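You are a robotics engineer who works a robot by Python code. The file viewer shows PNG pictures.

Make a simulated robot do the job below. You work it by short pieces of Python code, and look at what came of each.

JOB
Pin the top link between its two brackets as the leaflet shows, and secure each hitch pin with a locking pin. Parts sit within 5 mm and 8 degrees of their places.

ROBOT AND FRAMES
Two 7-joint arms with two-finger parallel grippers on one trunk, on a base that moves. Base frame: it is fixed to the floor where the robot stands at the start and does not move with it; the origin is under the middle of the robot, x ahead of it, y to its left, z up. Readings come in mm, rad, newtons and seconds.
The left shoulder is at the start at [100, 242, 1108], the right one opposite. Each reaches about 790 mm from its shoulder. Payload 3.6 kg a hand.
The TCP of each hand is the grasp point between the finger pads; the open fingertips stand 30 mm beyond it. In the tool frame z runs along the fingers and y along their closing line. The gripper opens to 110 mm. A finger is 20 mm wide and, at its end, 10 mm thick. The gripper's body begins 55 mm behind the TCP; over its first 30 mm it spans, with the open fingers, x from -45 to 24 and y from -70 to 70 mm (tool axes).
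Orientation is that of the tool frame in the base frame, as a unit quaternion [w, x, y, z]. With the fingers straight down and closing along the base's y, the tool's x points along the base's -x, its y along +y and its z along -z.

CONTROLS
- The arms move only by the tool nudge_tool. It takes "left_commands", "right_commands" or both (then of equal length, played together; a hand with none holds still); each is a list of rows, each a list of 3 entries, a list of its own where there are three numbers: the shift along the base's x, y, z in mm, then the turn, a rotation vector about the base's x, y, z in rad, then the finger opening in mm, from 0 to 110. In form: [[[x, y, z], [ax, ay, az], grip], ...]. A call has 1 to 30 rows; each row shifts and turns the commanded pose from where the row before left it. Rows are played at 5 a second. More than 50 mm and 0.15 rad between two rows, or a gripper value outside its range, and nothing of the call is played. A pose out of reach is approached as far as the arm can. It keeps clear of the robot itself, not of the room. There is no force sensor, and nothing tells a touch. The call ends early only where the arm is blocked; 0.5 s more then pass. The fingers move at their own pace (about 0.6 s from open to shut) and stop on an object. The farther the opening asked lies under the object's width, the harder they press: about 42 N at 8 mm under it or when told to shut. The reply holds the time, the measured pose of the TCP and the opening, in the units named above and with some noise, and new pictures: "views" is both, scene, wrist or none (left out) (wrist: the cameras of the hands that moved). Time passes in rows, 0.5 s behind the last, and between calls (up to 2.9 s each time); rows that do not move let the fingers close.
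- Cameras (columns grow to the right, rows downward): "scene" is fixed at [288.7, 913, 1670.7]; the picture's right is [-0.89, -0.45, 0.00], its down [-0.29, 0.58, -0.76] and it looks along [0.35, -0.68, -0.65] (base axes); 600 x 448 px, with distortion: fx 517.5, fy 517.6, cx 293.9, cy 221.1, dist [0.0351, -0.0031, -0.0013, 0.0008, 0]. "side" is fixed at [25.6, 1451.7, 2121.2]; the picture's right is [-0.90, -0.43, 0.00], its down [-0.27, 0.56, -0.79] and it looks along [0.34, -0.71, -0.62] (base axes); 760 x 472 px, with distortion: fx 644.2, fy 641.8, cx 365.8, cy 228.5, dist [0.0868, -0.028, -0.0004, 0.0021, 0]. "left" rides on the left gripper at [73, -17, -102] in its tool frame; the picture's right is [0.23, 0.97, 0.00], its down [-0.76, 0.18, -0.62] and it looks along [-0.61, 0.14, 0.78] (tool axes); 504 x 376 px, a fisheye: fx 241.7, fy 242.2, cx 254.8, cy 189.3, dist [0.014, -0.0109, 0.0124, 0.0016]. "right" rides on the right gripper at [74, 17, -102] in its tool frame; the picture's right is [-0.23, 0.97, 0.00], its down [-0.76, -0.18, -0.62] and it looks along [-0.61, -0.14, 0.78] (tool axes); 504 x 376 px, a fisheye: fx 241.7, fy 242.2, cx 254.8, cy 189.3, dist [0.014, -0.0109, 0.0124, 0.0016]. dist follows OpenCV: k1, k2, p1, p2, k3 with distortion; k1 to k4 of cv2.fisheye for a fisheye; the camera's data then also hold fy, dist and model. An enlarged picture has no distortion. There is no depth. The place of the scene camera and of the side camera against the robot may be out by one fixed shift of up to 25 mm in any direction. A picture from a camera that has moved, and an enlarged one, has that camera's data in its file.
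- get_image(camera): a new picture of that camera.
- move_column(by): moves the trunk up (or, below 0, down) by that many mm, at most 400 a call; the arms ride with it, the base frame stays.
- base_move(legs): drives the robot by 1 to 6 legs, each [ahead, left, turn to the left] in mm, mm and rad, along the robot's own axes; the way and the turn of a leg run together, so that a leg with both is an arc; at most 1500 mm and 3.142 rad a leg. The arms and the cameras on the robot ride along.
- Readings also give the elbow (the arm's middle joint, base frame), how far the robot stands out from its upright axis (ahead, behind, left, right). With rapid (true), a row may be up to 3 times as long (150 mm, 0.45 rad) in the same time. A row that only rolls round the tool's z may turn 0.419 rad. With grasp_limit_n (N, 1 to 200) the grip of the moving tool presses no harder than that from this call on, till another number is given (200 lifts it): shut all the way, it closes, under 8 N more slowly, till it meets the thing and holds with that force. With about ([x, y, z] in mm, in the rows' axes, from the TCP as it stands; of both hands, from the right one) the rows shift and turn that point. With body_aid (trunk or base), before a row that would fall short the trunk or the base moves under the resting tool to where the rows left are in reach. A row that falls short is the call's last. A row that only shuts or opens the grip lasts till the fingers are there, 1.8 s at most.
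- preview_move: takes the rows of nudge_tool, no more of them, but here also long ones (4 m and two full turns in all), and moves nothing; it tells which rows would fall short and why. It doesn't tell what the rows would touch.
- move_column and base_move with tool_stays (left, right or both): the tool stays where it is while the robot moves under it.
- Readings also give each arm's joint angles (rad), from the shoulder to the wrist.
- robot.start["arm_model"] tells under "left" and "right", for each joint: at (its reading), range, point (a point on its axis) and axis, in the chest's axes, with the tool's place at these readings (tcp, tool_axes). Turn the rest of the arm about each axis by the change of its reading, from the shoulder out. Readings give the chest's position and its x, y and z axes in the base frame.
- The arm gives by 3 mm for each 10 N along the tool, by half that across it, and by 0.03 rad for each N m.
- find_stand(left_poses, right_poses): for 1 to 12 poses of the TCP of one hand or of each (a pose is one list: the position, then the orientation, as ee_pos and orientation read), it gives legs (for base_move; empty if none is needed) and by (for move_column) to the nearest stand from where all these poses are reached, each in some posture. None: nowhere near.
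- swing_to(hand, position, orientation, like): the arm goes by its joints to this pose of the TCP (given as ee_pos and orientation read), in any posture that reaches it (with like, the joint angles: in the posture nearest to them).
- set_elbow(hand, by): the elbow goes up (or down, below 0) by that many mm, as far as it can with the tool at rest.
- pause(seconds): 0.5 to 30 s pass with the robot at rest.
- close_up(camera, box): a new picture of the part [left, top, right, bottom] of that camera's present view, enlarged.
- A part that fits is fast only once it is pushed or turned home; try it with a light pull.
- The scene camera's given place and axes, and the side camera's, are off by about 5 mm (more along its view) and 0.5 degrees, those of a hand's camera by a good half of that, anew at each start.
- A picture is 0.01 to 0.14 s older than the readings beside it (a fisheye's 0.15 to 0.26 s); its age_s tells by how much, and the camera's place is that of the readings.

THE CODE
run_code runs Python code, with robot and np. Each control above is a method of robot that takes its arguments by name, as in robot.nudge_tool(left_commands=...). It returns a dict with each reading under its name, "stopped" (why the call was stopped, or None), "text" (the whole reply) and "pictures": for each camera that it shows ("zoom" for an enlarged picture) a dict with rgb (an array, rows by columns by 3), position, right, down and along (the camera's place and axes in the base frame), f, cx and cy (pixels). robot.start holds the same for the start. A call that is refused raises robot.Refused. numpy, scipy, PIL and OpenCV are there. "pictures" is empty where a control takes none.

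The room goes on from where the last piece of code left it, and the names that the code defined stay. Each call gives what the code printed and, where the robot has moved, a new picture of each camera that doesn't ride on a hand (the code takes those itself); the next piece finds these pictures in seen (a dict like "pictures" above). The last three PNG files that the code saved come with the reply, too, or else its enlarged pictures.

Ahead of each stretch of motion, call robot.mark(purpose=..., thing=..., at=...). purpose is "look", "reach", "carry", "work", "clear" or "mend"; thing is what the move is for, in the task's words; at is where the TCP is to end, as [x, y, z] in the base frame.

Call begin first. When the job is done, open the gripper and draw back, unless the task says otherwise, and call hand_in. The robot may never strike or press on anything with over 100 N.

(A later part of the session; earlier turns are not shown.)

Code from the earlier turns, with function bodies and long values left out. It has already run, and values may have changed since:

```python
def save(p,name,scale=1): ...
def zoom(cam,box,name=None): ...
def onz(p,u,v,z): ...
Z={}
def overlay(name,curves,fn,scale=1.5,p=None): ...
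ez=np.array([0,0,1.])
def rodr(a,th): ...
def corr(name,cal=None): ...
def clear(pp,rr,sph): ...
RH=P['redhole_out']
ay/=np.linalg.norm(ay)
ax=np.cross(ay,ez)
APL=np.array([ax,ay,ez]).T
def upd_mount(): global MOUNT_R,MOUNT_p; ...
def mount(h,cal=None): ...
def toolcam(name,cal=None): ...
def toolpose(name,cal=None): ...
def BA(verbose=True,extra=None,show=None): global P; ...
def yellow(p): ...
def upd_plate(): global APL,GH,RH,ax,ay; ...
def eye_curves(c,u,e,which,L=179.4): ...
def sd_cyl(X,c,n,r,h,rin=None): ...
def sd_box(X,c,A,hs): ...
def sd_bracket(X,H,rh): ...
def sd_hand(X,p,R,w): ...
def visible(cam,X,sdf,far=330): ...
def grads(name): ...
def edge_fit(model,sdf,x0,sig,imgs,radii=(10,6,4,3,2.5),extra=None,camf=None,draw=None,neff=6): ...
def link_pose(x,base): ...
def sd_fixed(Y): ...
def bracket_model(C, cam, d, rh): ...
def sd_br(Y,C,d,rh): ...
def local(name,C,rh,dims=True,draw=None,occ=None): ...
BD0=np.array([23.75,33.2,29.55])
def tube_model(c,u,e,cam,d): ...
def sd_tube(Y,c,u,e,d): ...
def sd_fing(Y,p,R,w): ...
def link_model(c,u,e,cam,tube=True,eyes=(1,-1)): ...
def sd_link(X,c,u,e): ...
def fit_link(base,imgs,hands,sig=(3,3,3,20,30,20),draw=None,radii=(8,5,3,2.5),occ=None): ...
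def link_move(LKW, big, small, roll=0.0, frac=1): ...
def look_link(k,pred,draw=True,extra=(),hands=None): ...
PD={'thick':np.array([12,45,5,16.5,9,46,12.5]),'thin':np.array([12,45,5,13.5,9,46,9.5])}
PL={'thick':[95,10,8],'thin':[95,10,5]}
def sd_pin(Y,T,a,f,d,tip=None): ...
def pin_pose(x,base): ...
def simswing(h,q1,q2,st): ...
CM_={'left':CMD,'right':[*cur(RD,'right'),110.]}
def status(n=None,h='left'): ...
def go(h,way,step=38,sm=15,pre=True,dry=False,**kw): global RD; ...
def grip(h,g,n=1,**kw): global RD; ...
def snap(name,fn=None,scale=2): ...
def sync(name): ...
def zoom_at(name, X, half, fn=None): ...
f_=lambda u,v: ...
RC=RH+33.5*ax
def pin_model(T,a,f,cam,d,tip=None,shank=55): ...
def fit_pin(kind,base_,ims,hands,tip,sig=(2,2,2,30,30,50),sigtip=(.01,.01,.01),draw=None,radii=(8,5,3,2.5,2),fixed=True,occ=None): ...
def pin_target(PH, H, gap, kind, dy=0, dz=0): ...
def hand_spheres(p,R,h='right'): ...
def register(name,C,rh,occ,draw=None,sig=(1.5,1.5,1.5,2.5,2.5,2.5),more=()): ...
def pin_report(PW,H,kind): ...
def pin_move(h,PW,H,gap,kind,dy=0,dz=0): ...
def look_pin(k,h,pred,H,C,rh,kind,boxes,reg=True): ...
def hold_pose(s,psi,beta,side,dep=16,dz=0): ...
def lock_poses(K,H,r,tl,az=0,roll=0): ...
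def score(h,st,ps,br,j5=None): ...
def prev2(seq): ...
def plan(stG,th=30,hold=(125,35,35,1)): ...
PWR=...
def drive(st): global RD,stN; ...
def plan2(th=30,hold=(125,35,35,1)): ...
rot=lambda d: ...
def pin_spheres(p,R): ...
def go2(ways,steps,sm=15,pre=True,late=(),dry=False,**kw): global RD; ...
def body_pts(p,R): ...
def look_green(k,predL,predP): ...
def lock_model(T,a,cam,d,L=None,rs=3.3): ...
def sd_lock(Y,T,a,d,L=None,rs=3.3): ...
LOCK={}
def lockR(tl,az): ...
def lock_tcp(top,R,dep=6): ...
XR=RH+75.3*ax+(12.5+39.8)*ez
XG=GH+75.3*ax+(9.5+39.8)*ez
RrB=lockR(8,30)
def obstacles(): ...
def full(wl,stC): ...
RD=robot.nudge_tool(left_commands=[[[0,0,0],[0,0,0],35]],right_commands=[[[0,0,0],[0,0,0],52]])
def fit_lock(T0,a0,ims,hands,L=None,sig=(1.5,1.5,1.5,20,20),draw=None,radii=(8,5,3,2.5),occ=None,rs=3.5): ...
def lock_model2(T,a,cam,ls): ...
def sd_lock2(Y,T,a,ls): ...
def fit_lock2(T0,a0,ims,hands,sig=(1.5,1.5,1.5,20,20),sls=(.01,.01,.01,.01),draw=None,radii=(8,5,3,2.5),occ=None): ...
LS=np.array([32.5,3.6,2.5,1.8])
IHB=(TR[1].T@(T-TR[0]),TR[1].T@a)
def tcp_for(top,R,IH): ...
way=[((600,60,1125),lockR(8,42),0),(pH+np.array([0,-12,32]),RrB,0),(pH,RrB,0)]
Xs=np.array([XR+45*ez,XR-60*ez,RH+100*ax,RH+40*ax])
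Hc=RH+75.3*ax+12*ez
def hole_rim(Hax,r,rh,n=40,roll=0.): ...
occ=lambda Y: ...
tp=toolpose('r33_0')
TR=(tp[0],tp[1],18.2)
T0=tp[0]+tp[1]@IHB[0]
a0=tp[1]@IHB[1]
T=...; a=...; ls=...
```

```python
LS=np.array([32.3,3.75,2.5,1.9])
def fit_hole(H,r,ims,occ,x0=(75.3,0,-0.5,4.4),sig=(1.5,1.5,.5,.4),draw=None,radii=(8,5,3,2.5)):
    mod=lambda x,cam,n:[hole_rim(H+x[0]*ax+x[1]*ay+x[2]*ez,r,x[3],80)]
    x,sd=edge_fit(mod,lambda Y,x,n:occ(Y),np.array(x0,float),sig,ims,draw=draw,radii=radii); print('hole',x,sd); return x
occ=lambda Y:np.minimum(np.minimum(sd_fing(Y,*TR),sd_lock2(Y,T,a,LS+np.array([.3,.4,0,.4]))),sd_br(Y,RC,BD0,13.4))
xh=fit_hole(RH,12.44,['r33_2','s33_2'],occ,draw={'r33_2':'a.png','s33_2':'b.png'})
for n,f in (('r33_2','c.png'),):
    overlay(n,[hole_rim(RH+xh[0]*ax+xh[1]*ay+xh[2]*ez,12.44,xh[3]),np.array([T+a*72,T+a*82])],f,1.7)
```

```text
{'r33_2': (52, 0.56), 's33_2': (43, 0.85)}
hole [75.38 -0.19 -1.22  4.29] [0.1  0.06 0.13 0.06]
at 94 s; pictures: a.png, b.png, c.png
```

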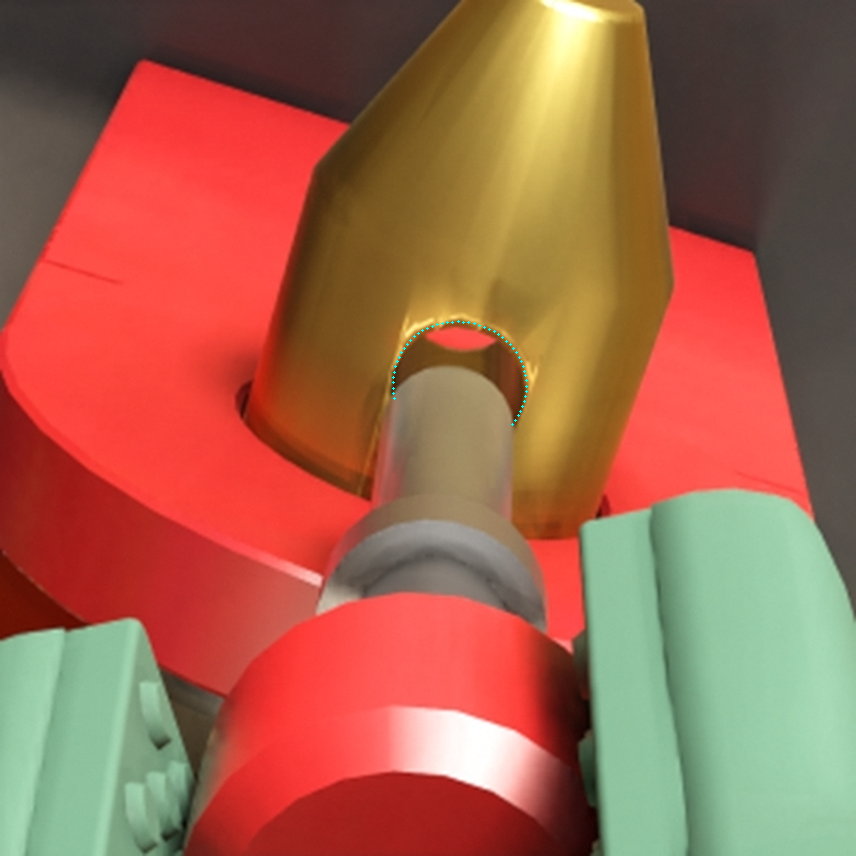

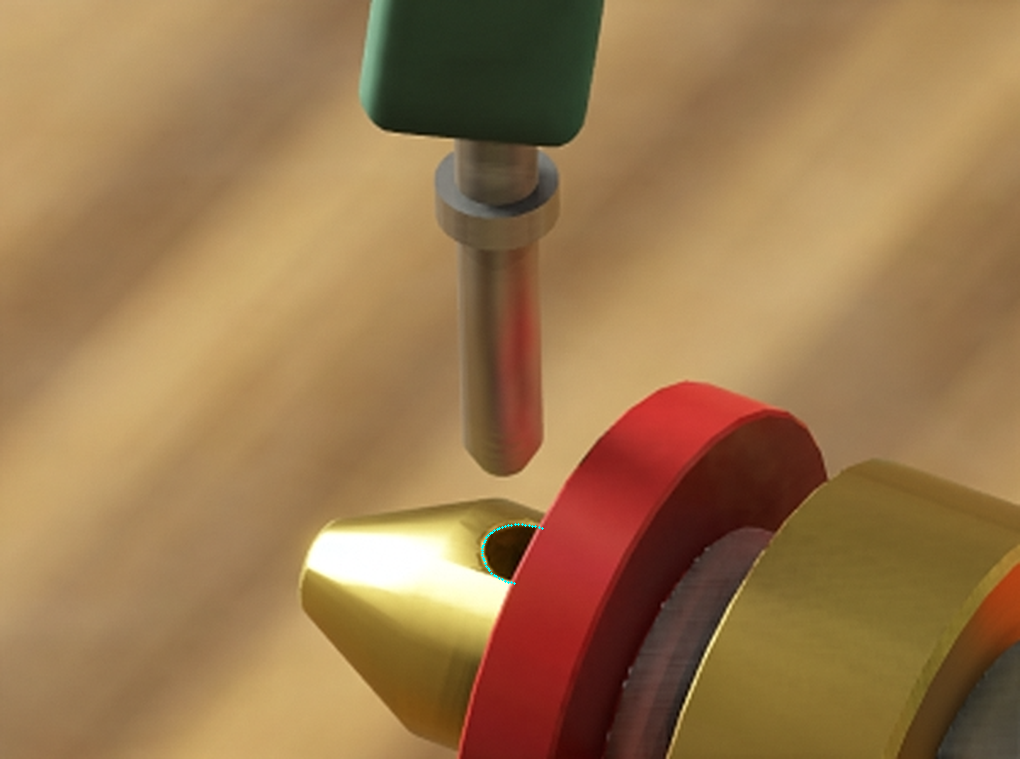

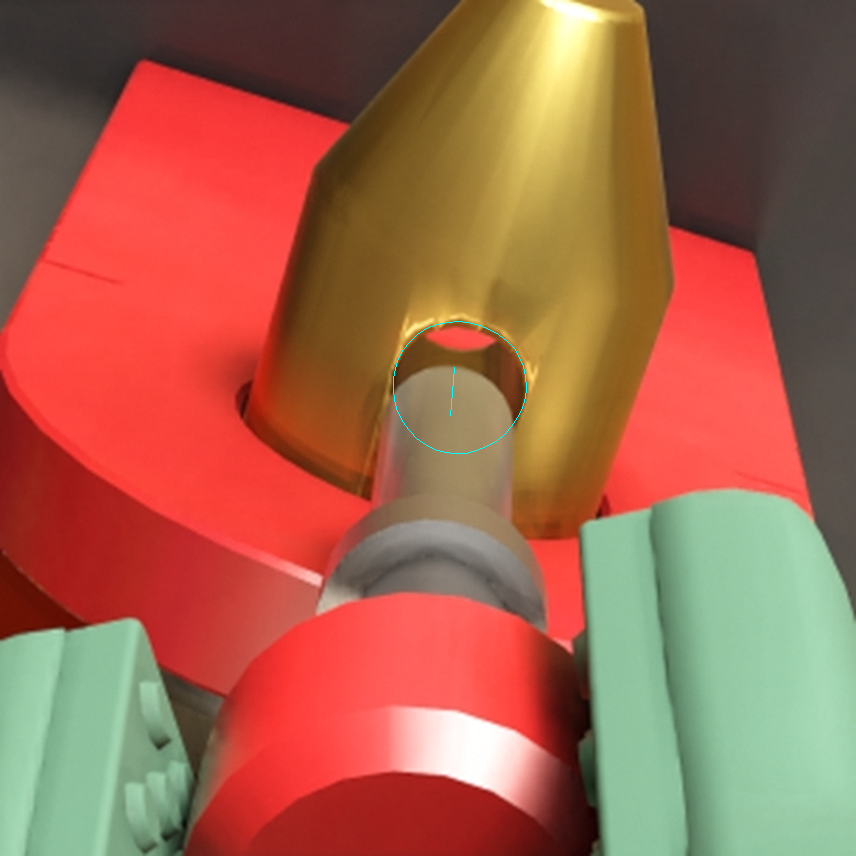

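```python
C=CM_['right']; p0=C[0].copy(); R0=C[1].copy()
d=-1.6*ax-0.87*ay
go('right',[(p0+d-6*ez,R0,0),(p0+d-18*ez,R0,0)],step=5,sm=1)
snap('r34_0')
zoom_at('r34_1',np.array([XR+20*ez,XR-55*ez,RH+100*ax,RH+55*ax]),22,'a.png')
zoom_at('s34_2',np.array([Hc,Hc+40*ez]),11,'b.png')
zoom_at('d34_2',np.array([Hc,Hc+40*ez]),11)
def meas_lock(k,h,IH,C_,rh,H,PW,kind,ims,draw=None):
    c=h[0]; n0=f'{c}{k}_0'; tp=toolpose(n0); T0=tp[0]+tp[1]@IH[0]; a0=tp[1]@IH[1]
    occ=lambda Y:np.minimum(np.minimum(sd_fing(Y,tp[0],tp[1],18.2),sd_lock2(Y,T0,a0,LS)),sd_pin(Y,*PW,PD[kind],PL[kind]))
    register(f'{c}{k}_1',C_,rh,occ)
    tp=toolpose(n0); TT=(tp[0],tp[1],18.2); T0=tp[0]+tp[1]@IH[0]; a0=tp[1]@IH[1]
    T,a,ls=fit_lock2(T0,a0,ims,{h:TT},occ=lambda Y:sd_pin(Y,*PW,PD[kind],PL[kind]),draw=draw)
    print('pred top',APL.T@(T0-H),'top',APL.T@(T-H),'collar',APL.T@(T+39.8*a-H),'tip',APL.T@(T+a*72.1-H),'in hand',TT[1].T@(T-TT[0]),TT[1].T@a); return T,a,TT
IHB=(TR[1].T@(T-TR[0]),TR[1].T@a); print(IHB)
T,a,TR=meas_lock(34,'right',IHB,RC,13.4,RH,PWR,'thick',['r34_1','s34_2','d34_2'])
```

```text
right rows 5 t 95.2 stopped None tcp [ 667.8  243.4 1070.2] -cmd [-0.41  1.65 -2.24] rot(mrad) [-5.74 -2.23  1.19] grip 18.2
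 q [2.119, -0.024, -1.567, 1.058, 2.414, -1.995, -1.719] elbow [532.1, -30.4, 1210.4] chest [189.4, 121.2, 1112.0]
(array([-0.77, -0.7 , 13.95]), array([-0.14, -0.  ,  0.99]))
{'r34_1': (45, 0.24)}
nuisance r34 [ 0.02 -0.21  0.69 -0.5  -0.14  0.11] [0.6  0.5  0.93 2.06 2.27 2.44]
{'r34_1': (146, 0.7), 's34_2': (66, 0.66), 'd34_2': (68, 0.67)}
x [-0.    0.06 -0.24  2.59 -8.29 -0.    0.    0.    0.  ] sd [0.07 0.07 0.12 2.09 2.5  0.01 0.01 0.01 0.01]
pred top [75.02  0.17 77.48] top [74.95  0.21 77.24] collar [75.29  0.18 37.44] tip [75.57  0.15  5.14] in hand [-0.85 -0.77 14.18] [-0.13 -0.    0.99]
at 95 s; pictures: scene, side, a.png, b.png
```

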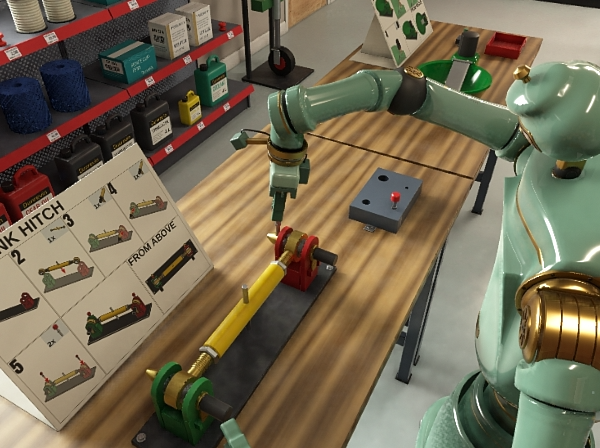

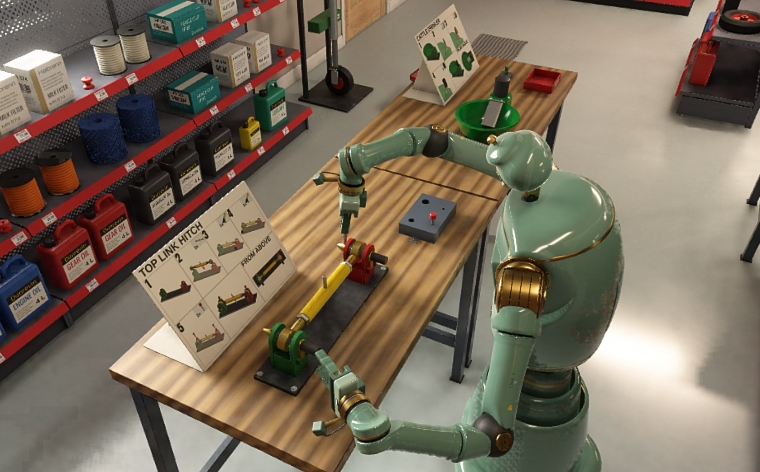

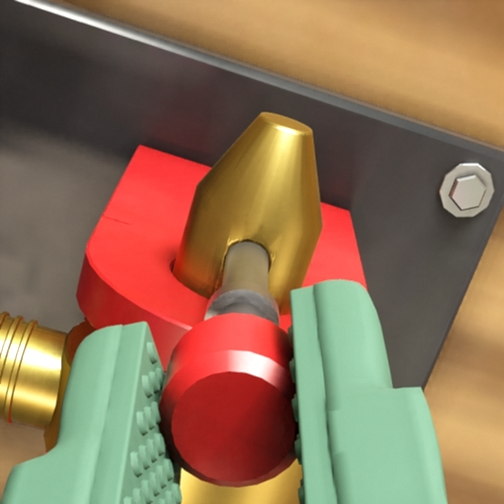

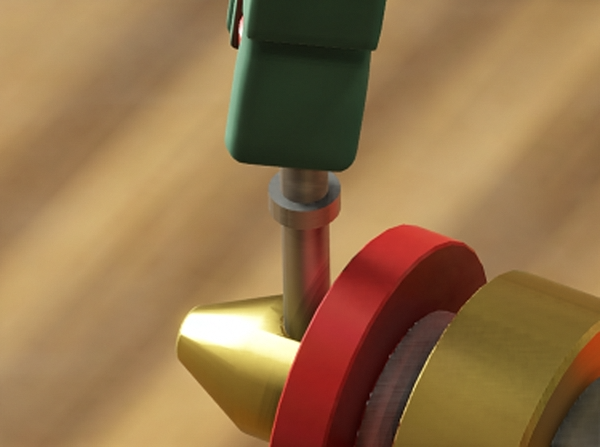

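```python
C=CM_['right']; p0=C[0].copy(); R0=C[1].copy()
robot.mark(purpose='work',thing='locking pin',at=[float(v) for v in p0-27*ez])
go('right',[(p0-27.5*ez-0.2*ay,R0,0)],step=6,sm=1)
snap('r35_0')
zoom_at('r35_1',np.array([XR+5*ez,XR-65*ez,RH+100*ax,RH+55*ax]),25,'a.png')
zoom_at('s35_2',np.array([Hc-25*ez,Hc+30*ez]),11,'b.png')
zoom_at('d35_2',np.array([Hc-25*ez,Hc+30*ez]),11,'c.png')
T,a,TR=meas_lock(35,'right',IHB,RC,13.4,RH,PWR,'thick',['r35_1','s35_2','d35_2'])
```

```text
right rows 7 t 96.7 stopped None tcp [ 669.1  242.1 1046.6] -cmd [0.9  0.55 1.66] rot(mrad) [-5.64 -2.06 -1.23] grip 18.2
 q [2.07, -0.005, -1.573, 1.105, 2.353, -1.95, -1.717] elbow [535.8, -34.8, 1194.1] chest [188.9, 121.2, 1112.1]
{'r35_1': (34, 0.45)}
nuisance r35 [ 0.68  0.25  0.53  0.43 -0.73 -0.1 ] [0.62 0.46 1.09 2.14 2.35 2.46]
{'r35_1': (115, 0.49), 's35_2': (13, 1.8), 'd35_2': (14, 1.36)}
x [-0.32  0.08 -0.9   4.26 -6.97  0.    0.    0.    0.  ] sd [0.13 0.08 0.26 4.16 4.22 0.01 0.01 0.01 0.01]
pred top [75.   -0.28 54.08] top [74.63 -0.25 53.18] collar [74.79 -0.19 13.38] tip [ 74.93  -0.14 -18.92] in hand [-1.2  -0.92 14.8 ] [-0.13 -0.    0.99]
at 97 s; pictures: scene, side, a.png, b.png, c.png
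```

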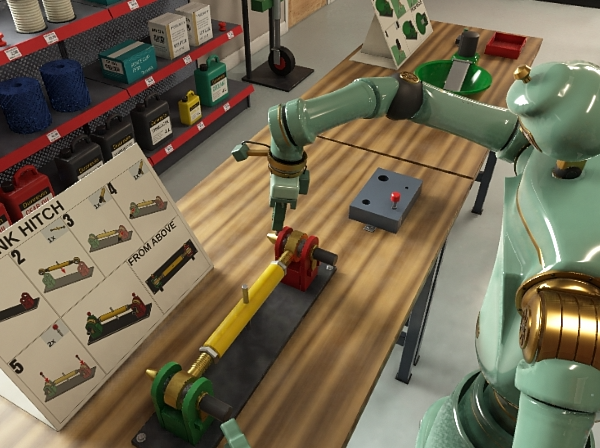

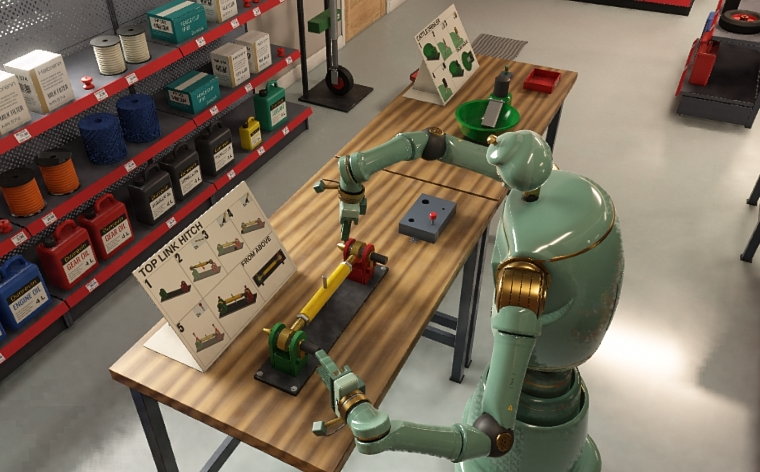

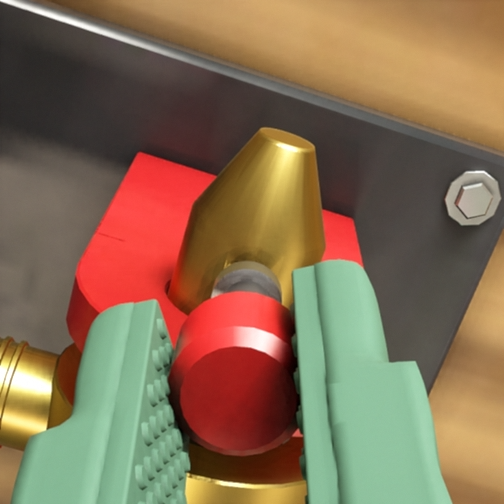

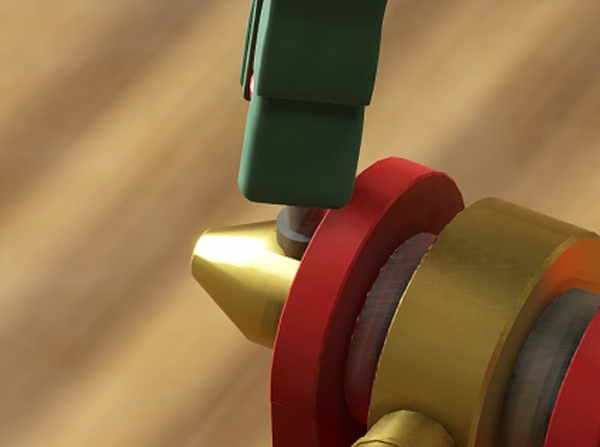

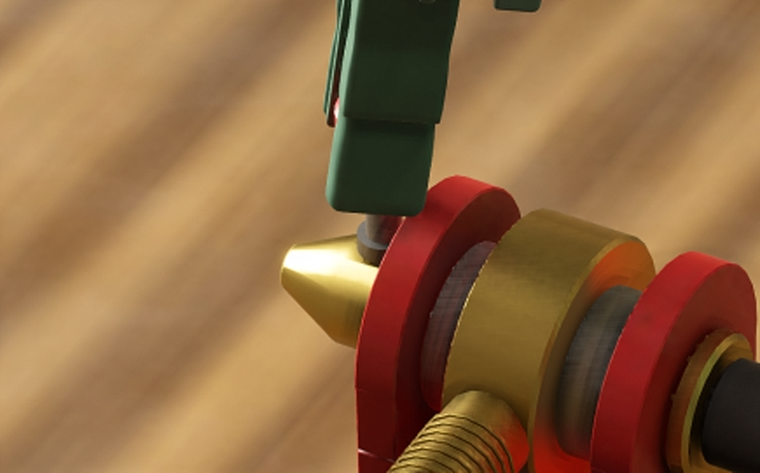

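```python
print(zoom_at('s35_3',np.array([Hc-3*ez,Hc+8*ez]),8))
print(zoom_at('r35_2',np.array([Hc,Hc+25*ez]),14))
th=np.linspace(0,2*np.pi,60)
def ring(c,r): return c+r*(np.cos(th)[:,None]*ax+np.sin(th)[:,None]*ay)
cc=RH+75.0*ax-0.2*ay
overlay('s35_3',[ring(cc+11.3*ez,5.9),ring(cc+15.2*ez,5.9)],'a.png',1.7)
save(Z['s35_3'],'b.png',2)
overlay('r35_2',[ring(cc+11.3*ez,5.9),ring(cc+15.2*ez,5.9)],'c.png',1.7)
```

```text
[270, 223, 286, 243]
[238, 131, 267, 173]
at 97 s; pictures: a.png, b.png, c.png
```

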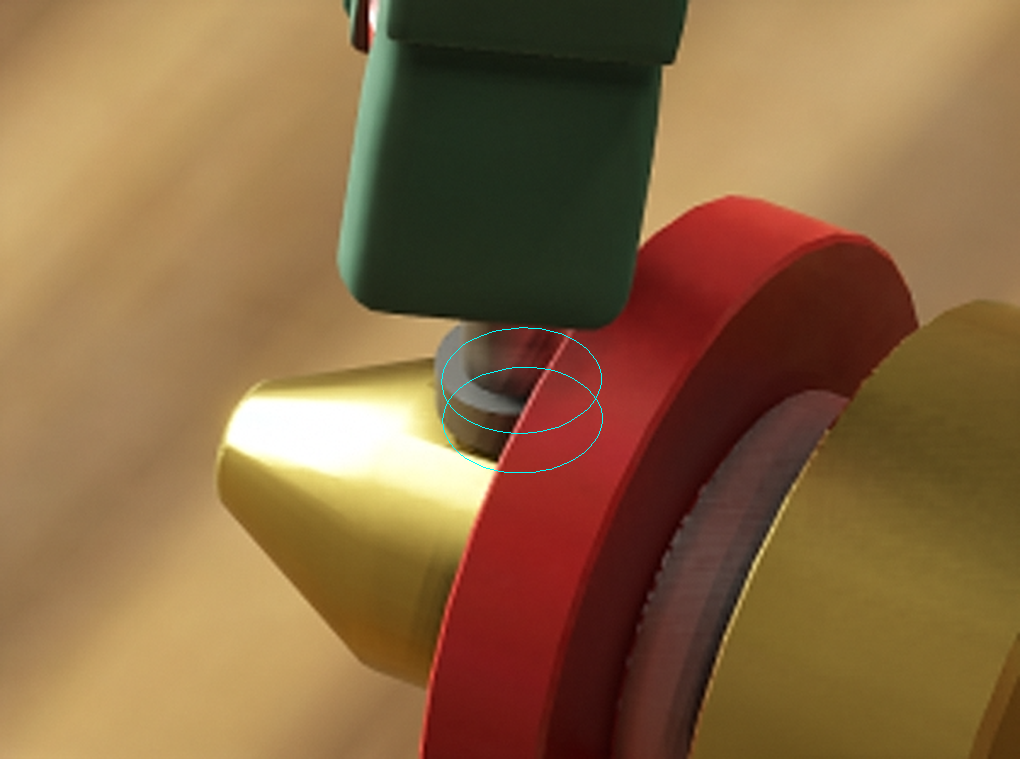

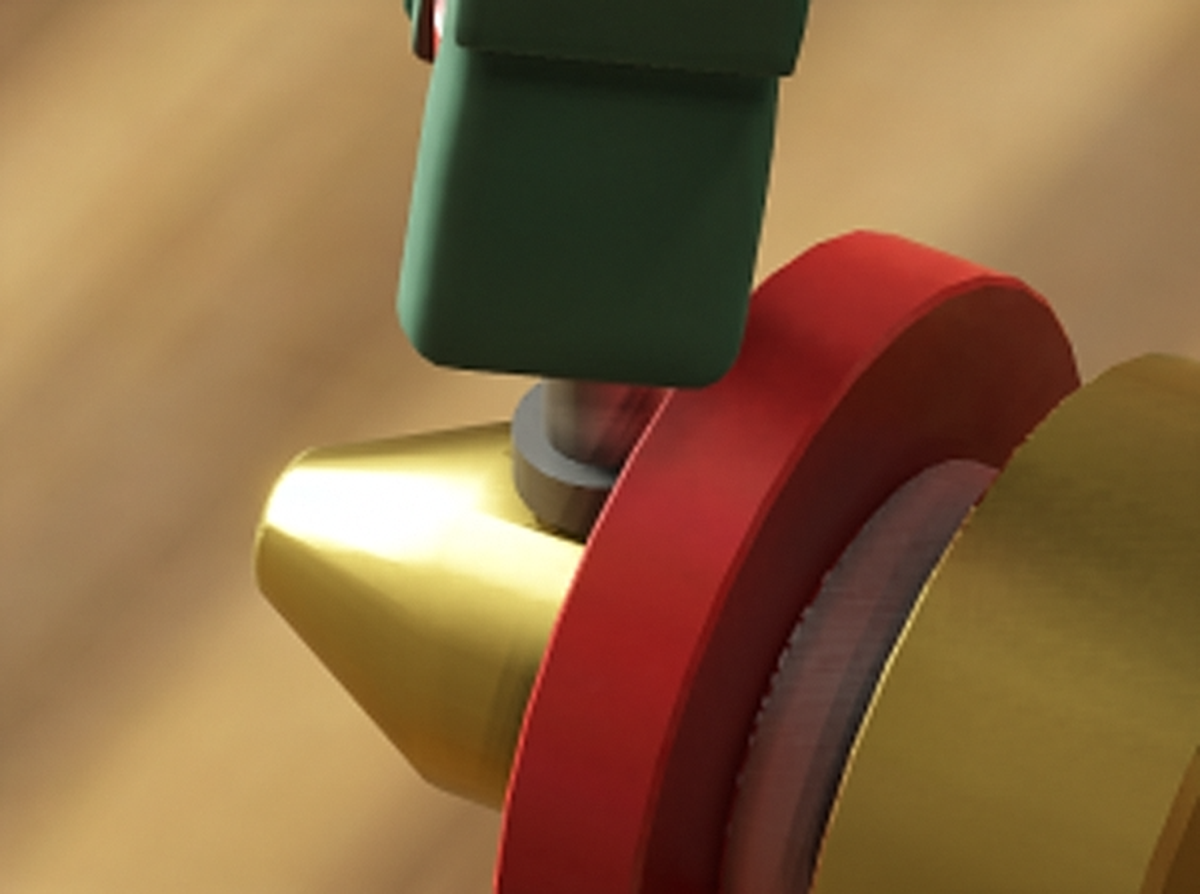

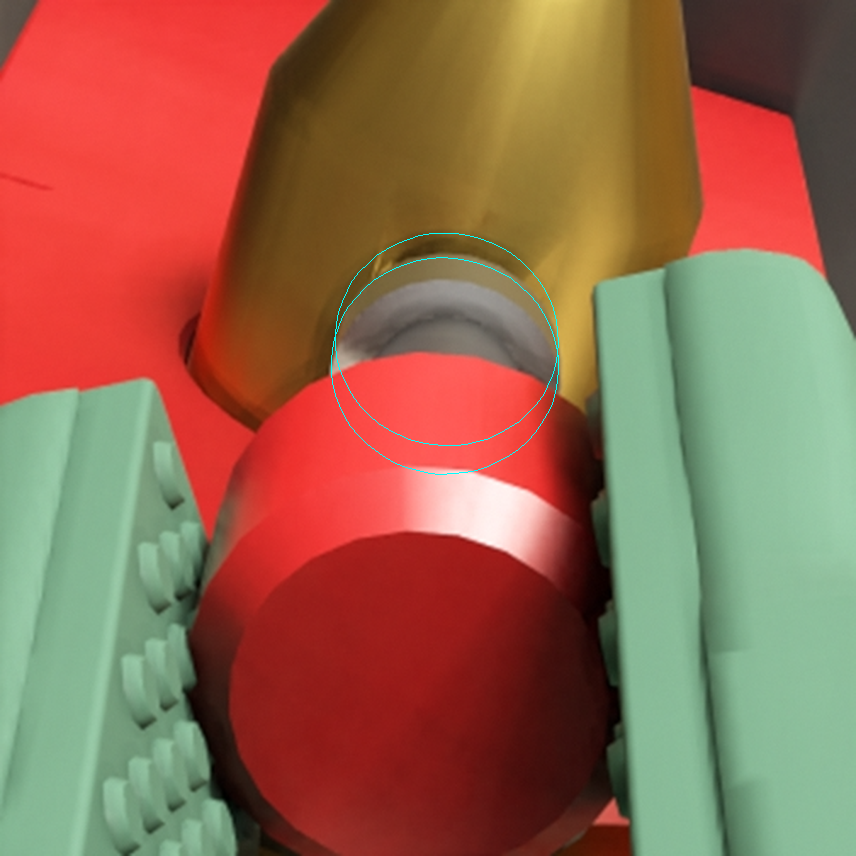

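```python
C=CM_['right']; p0=C[0].copy(); R0=C[1].copy()
go('right',[(p0-4.5*ez,R0,0)],step=3,sm=1)
snap('r36_0')
zoom_at('r36_1',np.array([XR+5*ez,XR-65*ez,RH+100*ax,RH+55*ax]),25)
Z['s36_2']=zoom('scene',[270,223,286,243]); Z['d36_2']=zoom('side',[336,236,354,254])
Z['r36_2']=zoom('right',[238,131,267,173])
T,a,TR=meas_lock(36,'right',IHB,RC,13.4,RH,PWR,'thick',['r36_1','s36_2'])
overlay('s36_2',[ring(cc+11.3*ez,5.9),ring(cc+15.2*ez,5.9)],'a.png',1.7)
overlay('r36_2',[ring(cc+11.3*ez,5.9),ring(cc+15.2*ez,5.9)],'c.png',1.7)
```

```text
right rows 2 t 97.3 stopped None tcp [ 668.5  243.2 1045.6] -cmd [0.3  1.65 5.16] rot(mrad) [-1.74 -1.22 -0.48] grip 18.2
 q [2.066, -0.002, -1.571, 1.112, 2.346, -1.943, -1.719] elbow [539.3, -34.9, 1192.5] chest [188.7, 122.3, 1113.3]
{'r36_1': (34, 0.25)}
nuisance r36 [ 0.18  0.93  0.26  0.45 -0.13 -0.24] [0.61 0.45 0.89 2.05 2.32 2.45]
{'r36_1': (119, 0.55), 's36_2': (12, 0.8)}
x [-0.15  0.06 -0.4   2.19 -4.42  0.    0.    0.    0.  ] sd [0.13 0.08 0.25 4.01 3.96 0.01 0.01 0.01 0.01]
pred top [74.88 -0.22 51.99] top [74.7  -0.18 51.59] collar [74.81 -0.05 11.79] tip [ 74.91   0.06 -20.51] in hand [-0.97 -0.82 14.33] [-0.14 -0.    0.99]
at 97 s; pictures: scene, side, a.png, c.png
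```

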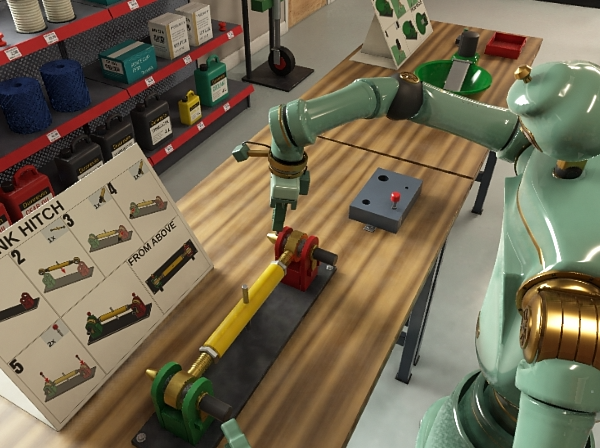

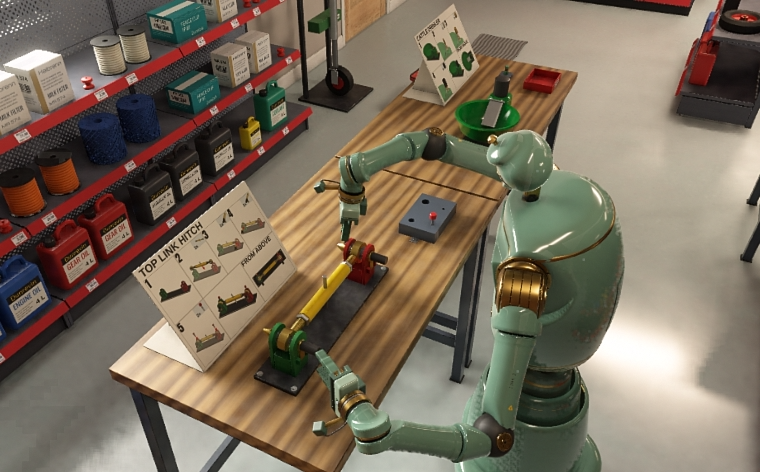

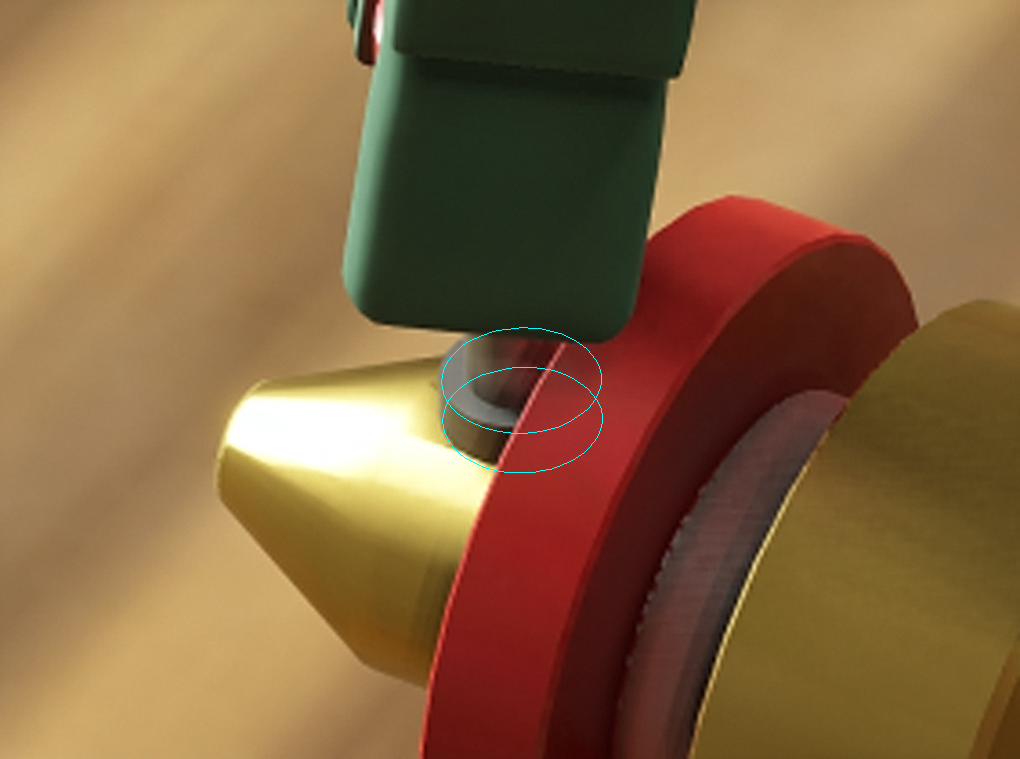

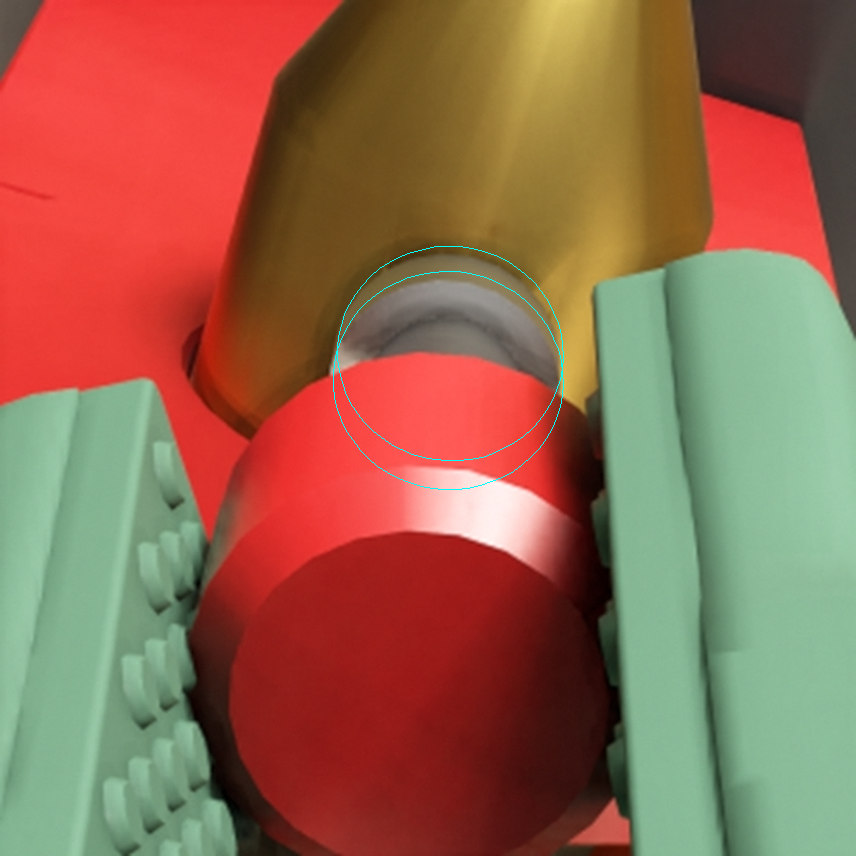

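```python
C=CM_['right']; p0=C[0].copy(); R0=C[1].copy()
go('right',[(p0+8.5*ez,R0,0)],step=5,sm=1)
snap('r37_0')
zoom_at('r37_1',np.array([XR+5*ez,XR-65*ez,RH+100*ax,RH+55*ax]),25)
Z['s37_2']=zoom('scene',[270,223,286,243])
Z['r37_2']=zoom('right',[238,131,267,173])
T,a,TR=meas_lock(37,'right',IHB,RC,13.4,RH,PWR,'thick',['r37_1','s37_2'])
overlay('s37_2',[ring(cc+11.3*ez,5.9),ring(cc+15.2*ez,5.9)],'a.png',1.7)
overlay('r37_2',[ring(cc+11.3*ez,5.9),ring(cc+15.2*ez,5.9)],'c.png',1.7)
```

```text
right rows 2 t 98.1 stopped None tcp [ 668.7  243.5 1045.6] -cmd [ 0.5   1.95 -3.34] rot(mrad) [-6.23 -0.29  1.22] grip 18.2
 q [2.068, -0.005, -1.569, 1.107, 2.353, -1.951, -1.716] elbow [539.3, -37.3, 1193.6] chest [189.4, 121.4, 1112.1]
{'r37_1': (35, 0.25)}
nuisance r37 [ 1.12  0.93  0.05  0.24 -0.63 -0.16] [0.6  0.45 0.85 2.05 2.32 2.45]
{'r37_1': (119, 0.46), 's37_2': (10, 0.96)}
x [-0.14  0.02 -0.33  2.36 -3.07  0.    0.    0.    0.  ] sd [0.14 0.07 0.28 3.92 4.2  0.01 0.01 0.01 0.01]
pred top [75.02 -0.   51.86] top [74.86 -0.   51.53] collar [74.82  0.01 11.73] tip [ 74.8    0.02 -20.57] in hand [-0.96 -0.78 14.26] [-0.14 -0.    0.99]
at 98 s; pictures: scene, side, a.png, c.png
```

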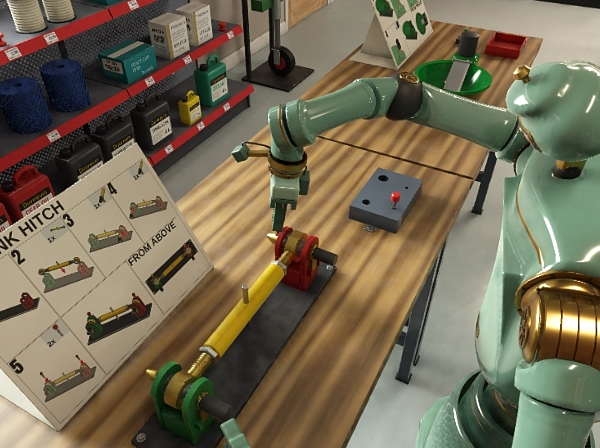

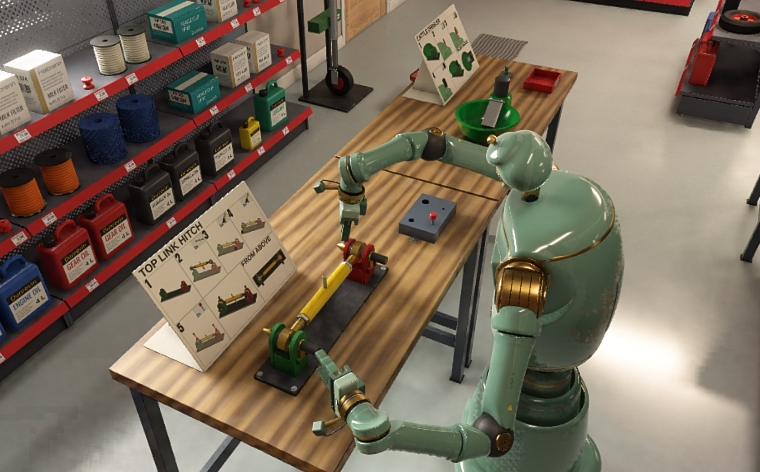

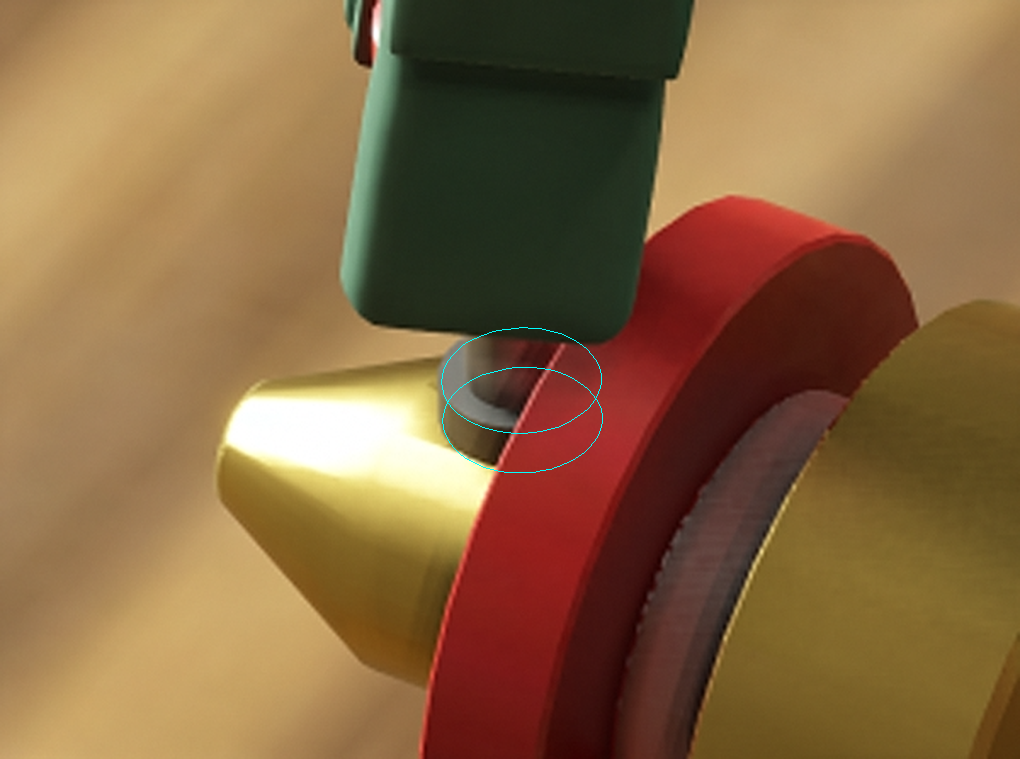

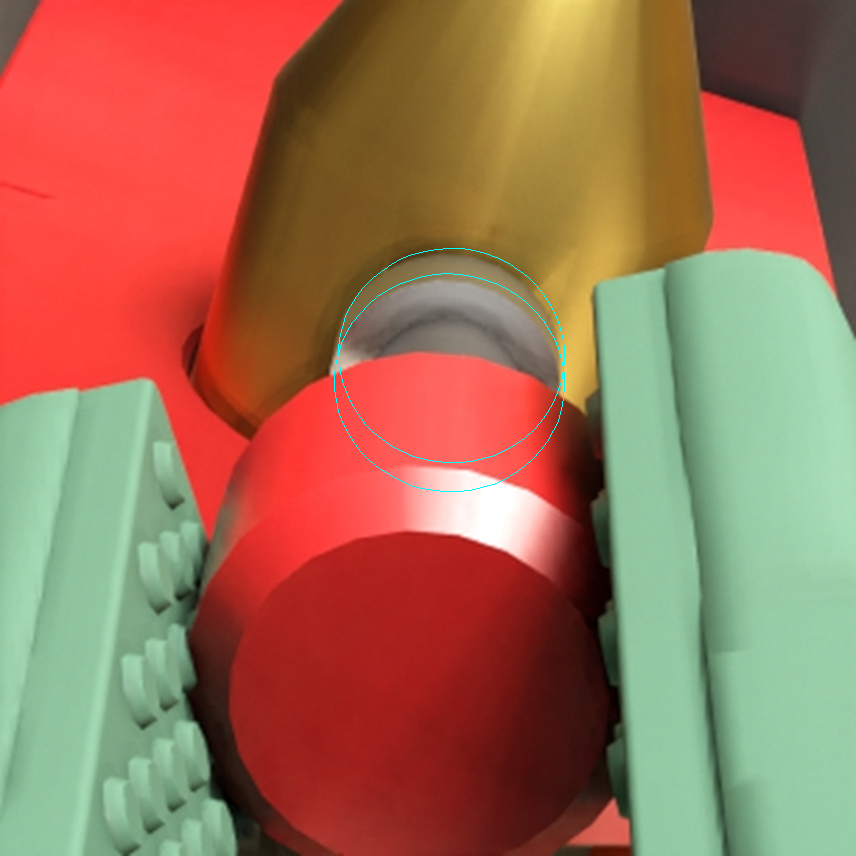

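```python
print({k:v for k,v in RD.items() if 'stand' in k or 'out' in k or 'robot' in k})
print(LOCK)
kA=np.array(LOCK['knobA'])
C=CM_['right']
for azk in (45,55):
  RkA=lockR(8,azk); pA=tcp_for(kA,RkA,IHB)
  seq=[(None,{'right':(C[0]+60*ez,C[1])}),(None,{'right':(np.array([590,100,1100.]),lockR(8,40))}),(None,{'right':(pA+45*ez,RkA)}),(None,{'right':(pA,RkA)}),(None,{'right':(pA+60*ez,RkA)})]
  print(azk,pA,prev2(seq))
RgA=lockR(8,30)
for st in [(122,468,0.166),(122,430,0.166),(122,400,0.166),(125,370,0.25),(130,330,0.35),(130,300,0.45)]:
    pg=tcp_for(XG+43*ez,RgA,IHB)
    s2=seq+[(None,{'right':(np.array([560,50,1120.]),lockR(8,45))}),(st,{'right':(pg+30*ez,RgA)}),(st,{'right':(pg,RgA)}),(st,{'right':(pg-50*ez,RgA)})]
    print(st,prev2(s2))
```

```text
{"right joints allow a turn about the tool's z of": [5.061, -1.745], 'robot x, y, heading': [111.5, 109.1, 0.166], 'stands out': [657.0, 327.0, 654.0, 295.0]}
{'knobA': array([515.51, -31.24, 959.3 ]), 'knobB': array([ 512.8 , -120.8 ,  959.47])}
45 [515.13 -32.56 973.23] every row is in reach
55 [515.36 -32.6  973.23] every row is in reach
(122, 468, 0.166) every row is in reach
(122, 430, 0.166) every row is in reach
(122, 400, 0.166) right hand would fall short: row 7 (row 7: joint 2 at its end (1 is at the shoulder); short by 7.0 mm and 0.0 rad; another posture of the arm reaches the last pose; with body_aid the robot looks for a place from which the rows are in reach)
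(125, 370, 0.25) right hand would fall short: row 7 (row 7: joint 2 at its end (1 is at the shoulder); short by 4.0 mm and 0.0 rad; another posture of the arm reaches the last pose; with body_aid the robot looks for a place from which the rows are in reach)
(130, 330, 0.35) right hand would fall short: row 7 (row 7: joint 2 at its end (1 is at the shoulder); short by 5.0 mm and 0.0 rad; another posture of the arm reaches the last pose; with body_aid the robot looks for a place from which the rows are in reach)
(130, 300, 0.45) right hand would fall short: row 7 (row 7: the arm is stretched; short by 3.0 mm and 0.0 rad; another posture of the arm reaches the last pose; with body_aid the robot looks for a place from which the rows are in reach)
at 98 s; pictures: scene, side
```

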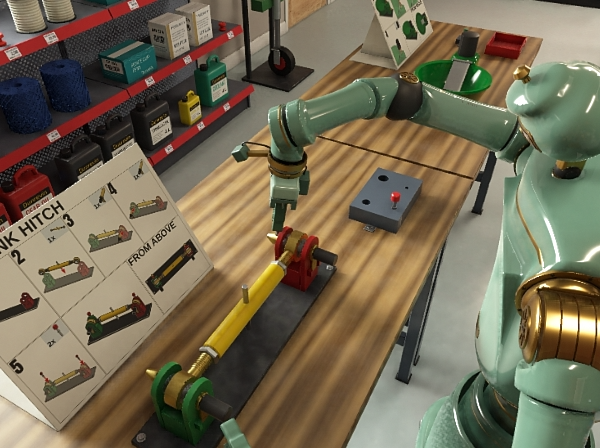

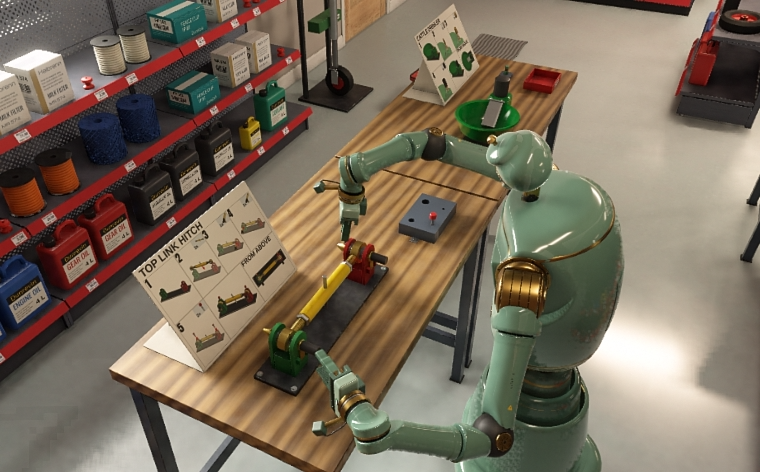

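```python
print(robot.start['stands out'])
sc=corr('s_0'); sdn=corr('d_0')
print('foot scene',onz(sc,403,381,0),'side',onz(sdn,457,380,0),'2nd scene',onz(sc,476,212,0))
for uv in [(110,370),(280,471),(350,471),(500,202),(335,157),(575,72)]: print(uv,onz(sdn,*uv,880))
zoom('side',[100,330,420,472],'a.png'); zoom('side',[400,280,680,472],'b.png'); zoom('scene',[330,260,600,448],'c.png')
```

```text
[389.0, 270.0, 475.0, 480.0]
foot scene [ 431.41 -230.33    0.  ] side [ 430.85 -236.55    0.  ] 2nd scene [  404.32 -1343.87     0.  ]
(110, 370) [1029.15  792.33  880.  ]
(280, 471) [518.29 848.23 880.  ]
(350, 471) [386.34 786.12 880.  ]
(500, 202) [ 375.58 -285.12  880.  ]
(335, 157) [ 994.39 -304.95  880.  ]
(575, 72) [  361.57 -1380.95   880.  ]
at 98 s; pictures: a.png, b.png, c.png
```

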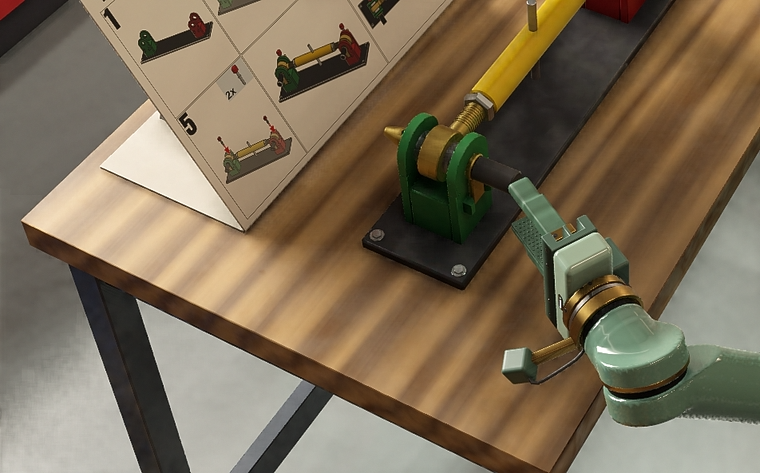

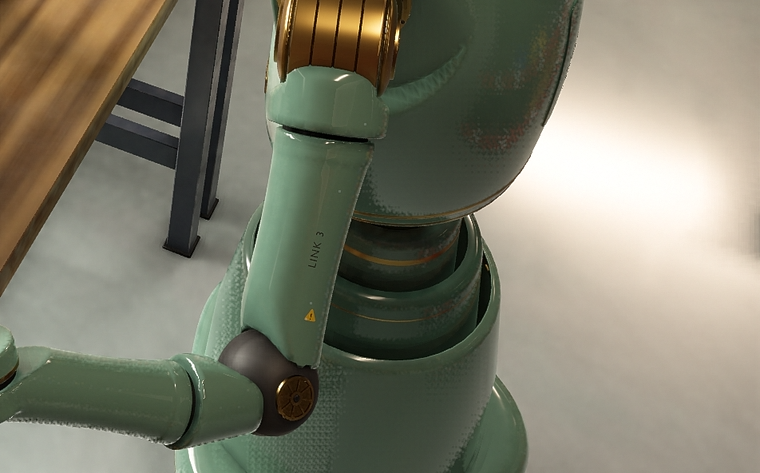

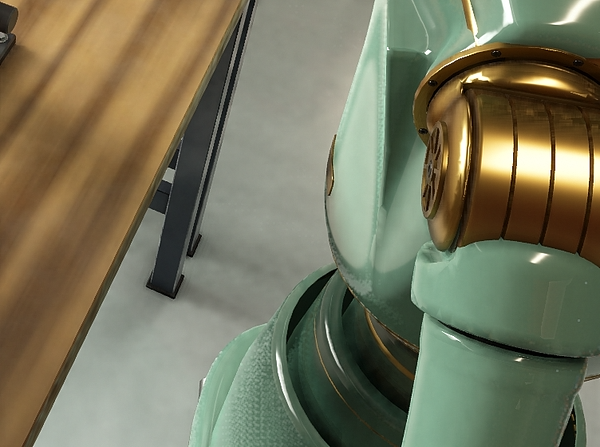

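```python
C=CM_['right']; p0=C[0].copy(); R0=C[1].copy()
RkA=lockR(8,50); pA=tcp_for(kA,RkA,IHB)+np.array([-2.0,-1.8,1.1]); print(pA)
way=[(p0+42*ez,R0,40),(np.array([620,150,1095.]),lockR(8,35),40),(np.array([535,0,1050.]),lockR(8,48),40),(pA+35*ez,RkA,40),(pA,RkA,40)]
sv=C[2]; C[2]=40
rows,pp,rr=go('right',way,step=32,sm=12,dry=True); C[2]=sv
for p in pp: print(p)
print(clear(pp[2:],rr[2:],lambda p,R:hand_spheres(p,R,'right')))
```

```text
[513.24 -34.38 974.33]
15 every row is in reach
[ 668.2   241.55 1048.94]
[ 668.18  241.5  1064.03]
[ 663.26  232.17 1089.81]
[ 649.3   205.64 1092.53]
[ 635.25  178.96 1093.71]
[ 621.11  152.33 1093.84]
[ 606.7   126.53 1087.95]
[ 592.31  101.13 1080.34]
[ 577.91   75.73 1072.72]
[ 563.52   50.33 1065.1 ]
[ 549.13   24.93 1057.47]
[ 535.02    0.4  1047.32]
[ 523.04  -18.9  1027.58]
[ 514.17  -32.92 1002.87]
[513.27 -34.35 983.38]
[513.24 -34.38 974.33]
{'red': 46, 'grn': 314, 'block': -18, 'leaf': 161, 'table': 60, 'redpin': 59, 'link': 58, 'bar': 159, 'grnpin': 334}
at 98 s; pictures: scene, side
```

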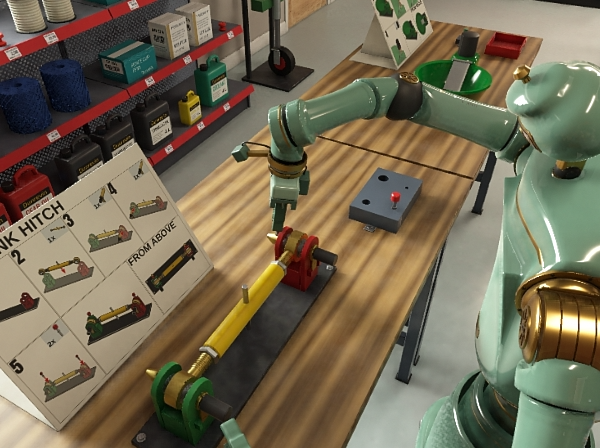

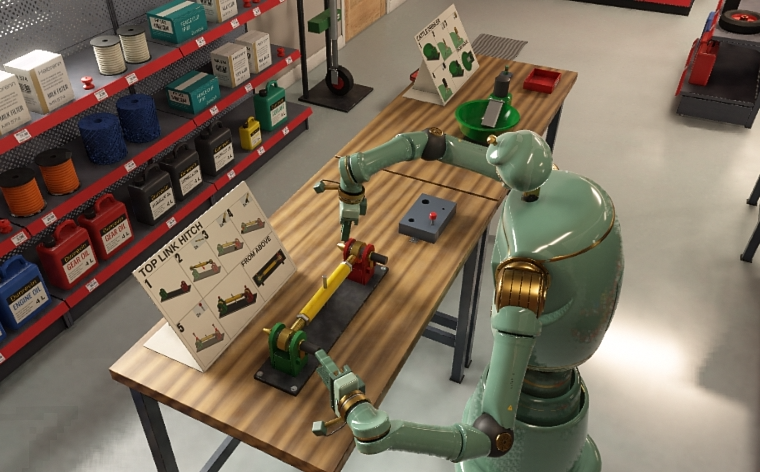

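```python
robot.mark(purpose='clear',thing='locking pin',at=[float(v) for v in p0+42*ez])
rows=[[[0,0,0],[0,0,0],40.],[[0,0,14.],[0,0,0],40.],[[0,-2.,28.],[0,0,0],40.]]
RD=robot.nudge_tool(right_commands=rows); C[0]=p0+np.array([0,-2.,42]); C[2]=40.; status(3,'right')
snap('r38_0'); zoom_at('r38_1',np.array([XR+5*ez,XR-65*ez,RH+100*ax,RH+55*ax]),25,'a.png')
robot.mark(purpose='reach',thing='locking pin',at=[float(v) for v in pA])
go('right',way[1:],step=35,sm=12)
snap('r39_0'); Z['r39_1']=zoom('right',[205,100,305,200],'b.png')
zoom_at('s39_1',np.array([kA+20*ez,kA-45*ez]),14)
zoom_at('d39_1',np.array([kA+20*ez,kA-45*ez]),14)
Z['s39_2']=zoom('scene',[255,200,345,285],'c.png')
```

```text
right rows 3 t 99.4 stopped None tcp [ 668.1  240.9 1090.4] -cmd [-0.1   1.35 -0.54] rot(mrad) [-6.23 -0.29  1.22] grip 40.0
 q [2.142, -0.028, -1.541, 1.028, 2.452, -2.049, -1.71] elbow [529.9, -28.5, 1215.0] chest [189.2, 121.4, 1112.3]
right rows 13 t 102.4 stopped None tcp [512.5 -32.1 972.9] -cmd [-0.74  2.28 -1.43] rot(mrad) [-8.57 -2.3  -3.82] grip 40.0
 q [1.925, 1.047, -1.484, 2.445, 2.272, -1.883, -1.81] elbow [466.0, -337.3, 1135.1] chest [189.0, 120.4, 1113.8]
at 102 s; pictures: scene, side, a.png, b.png, c.png
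```

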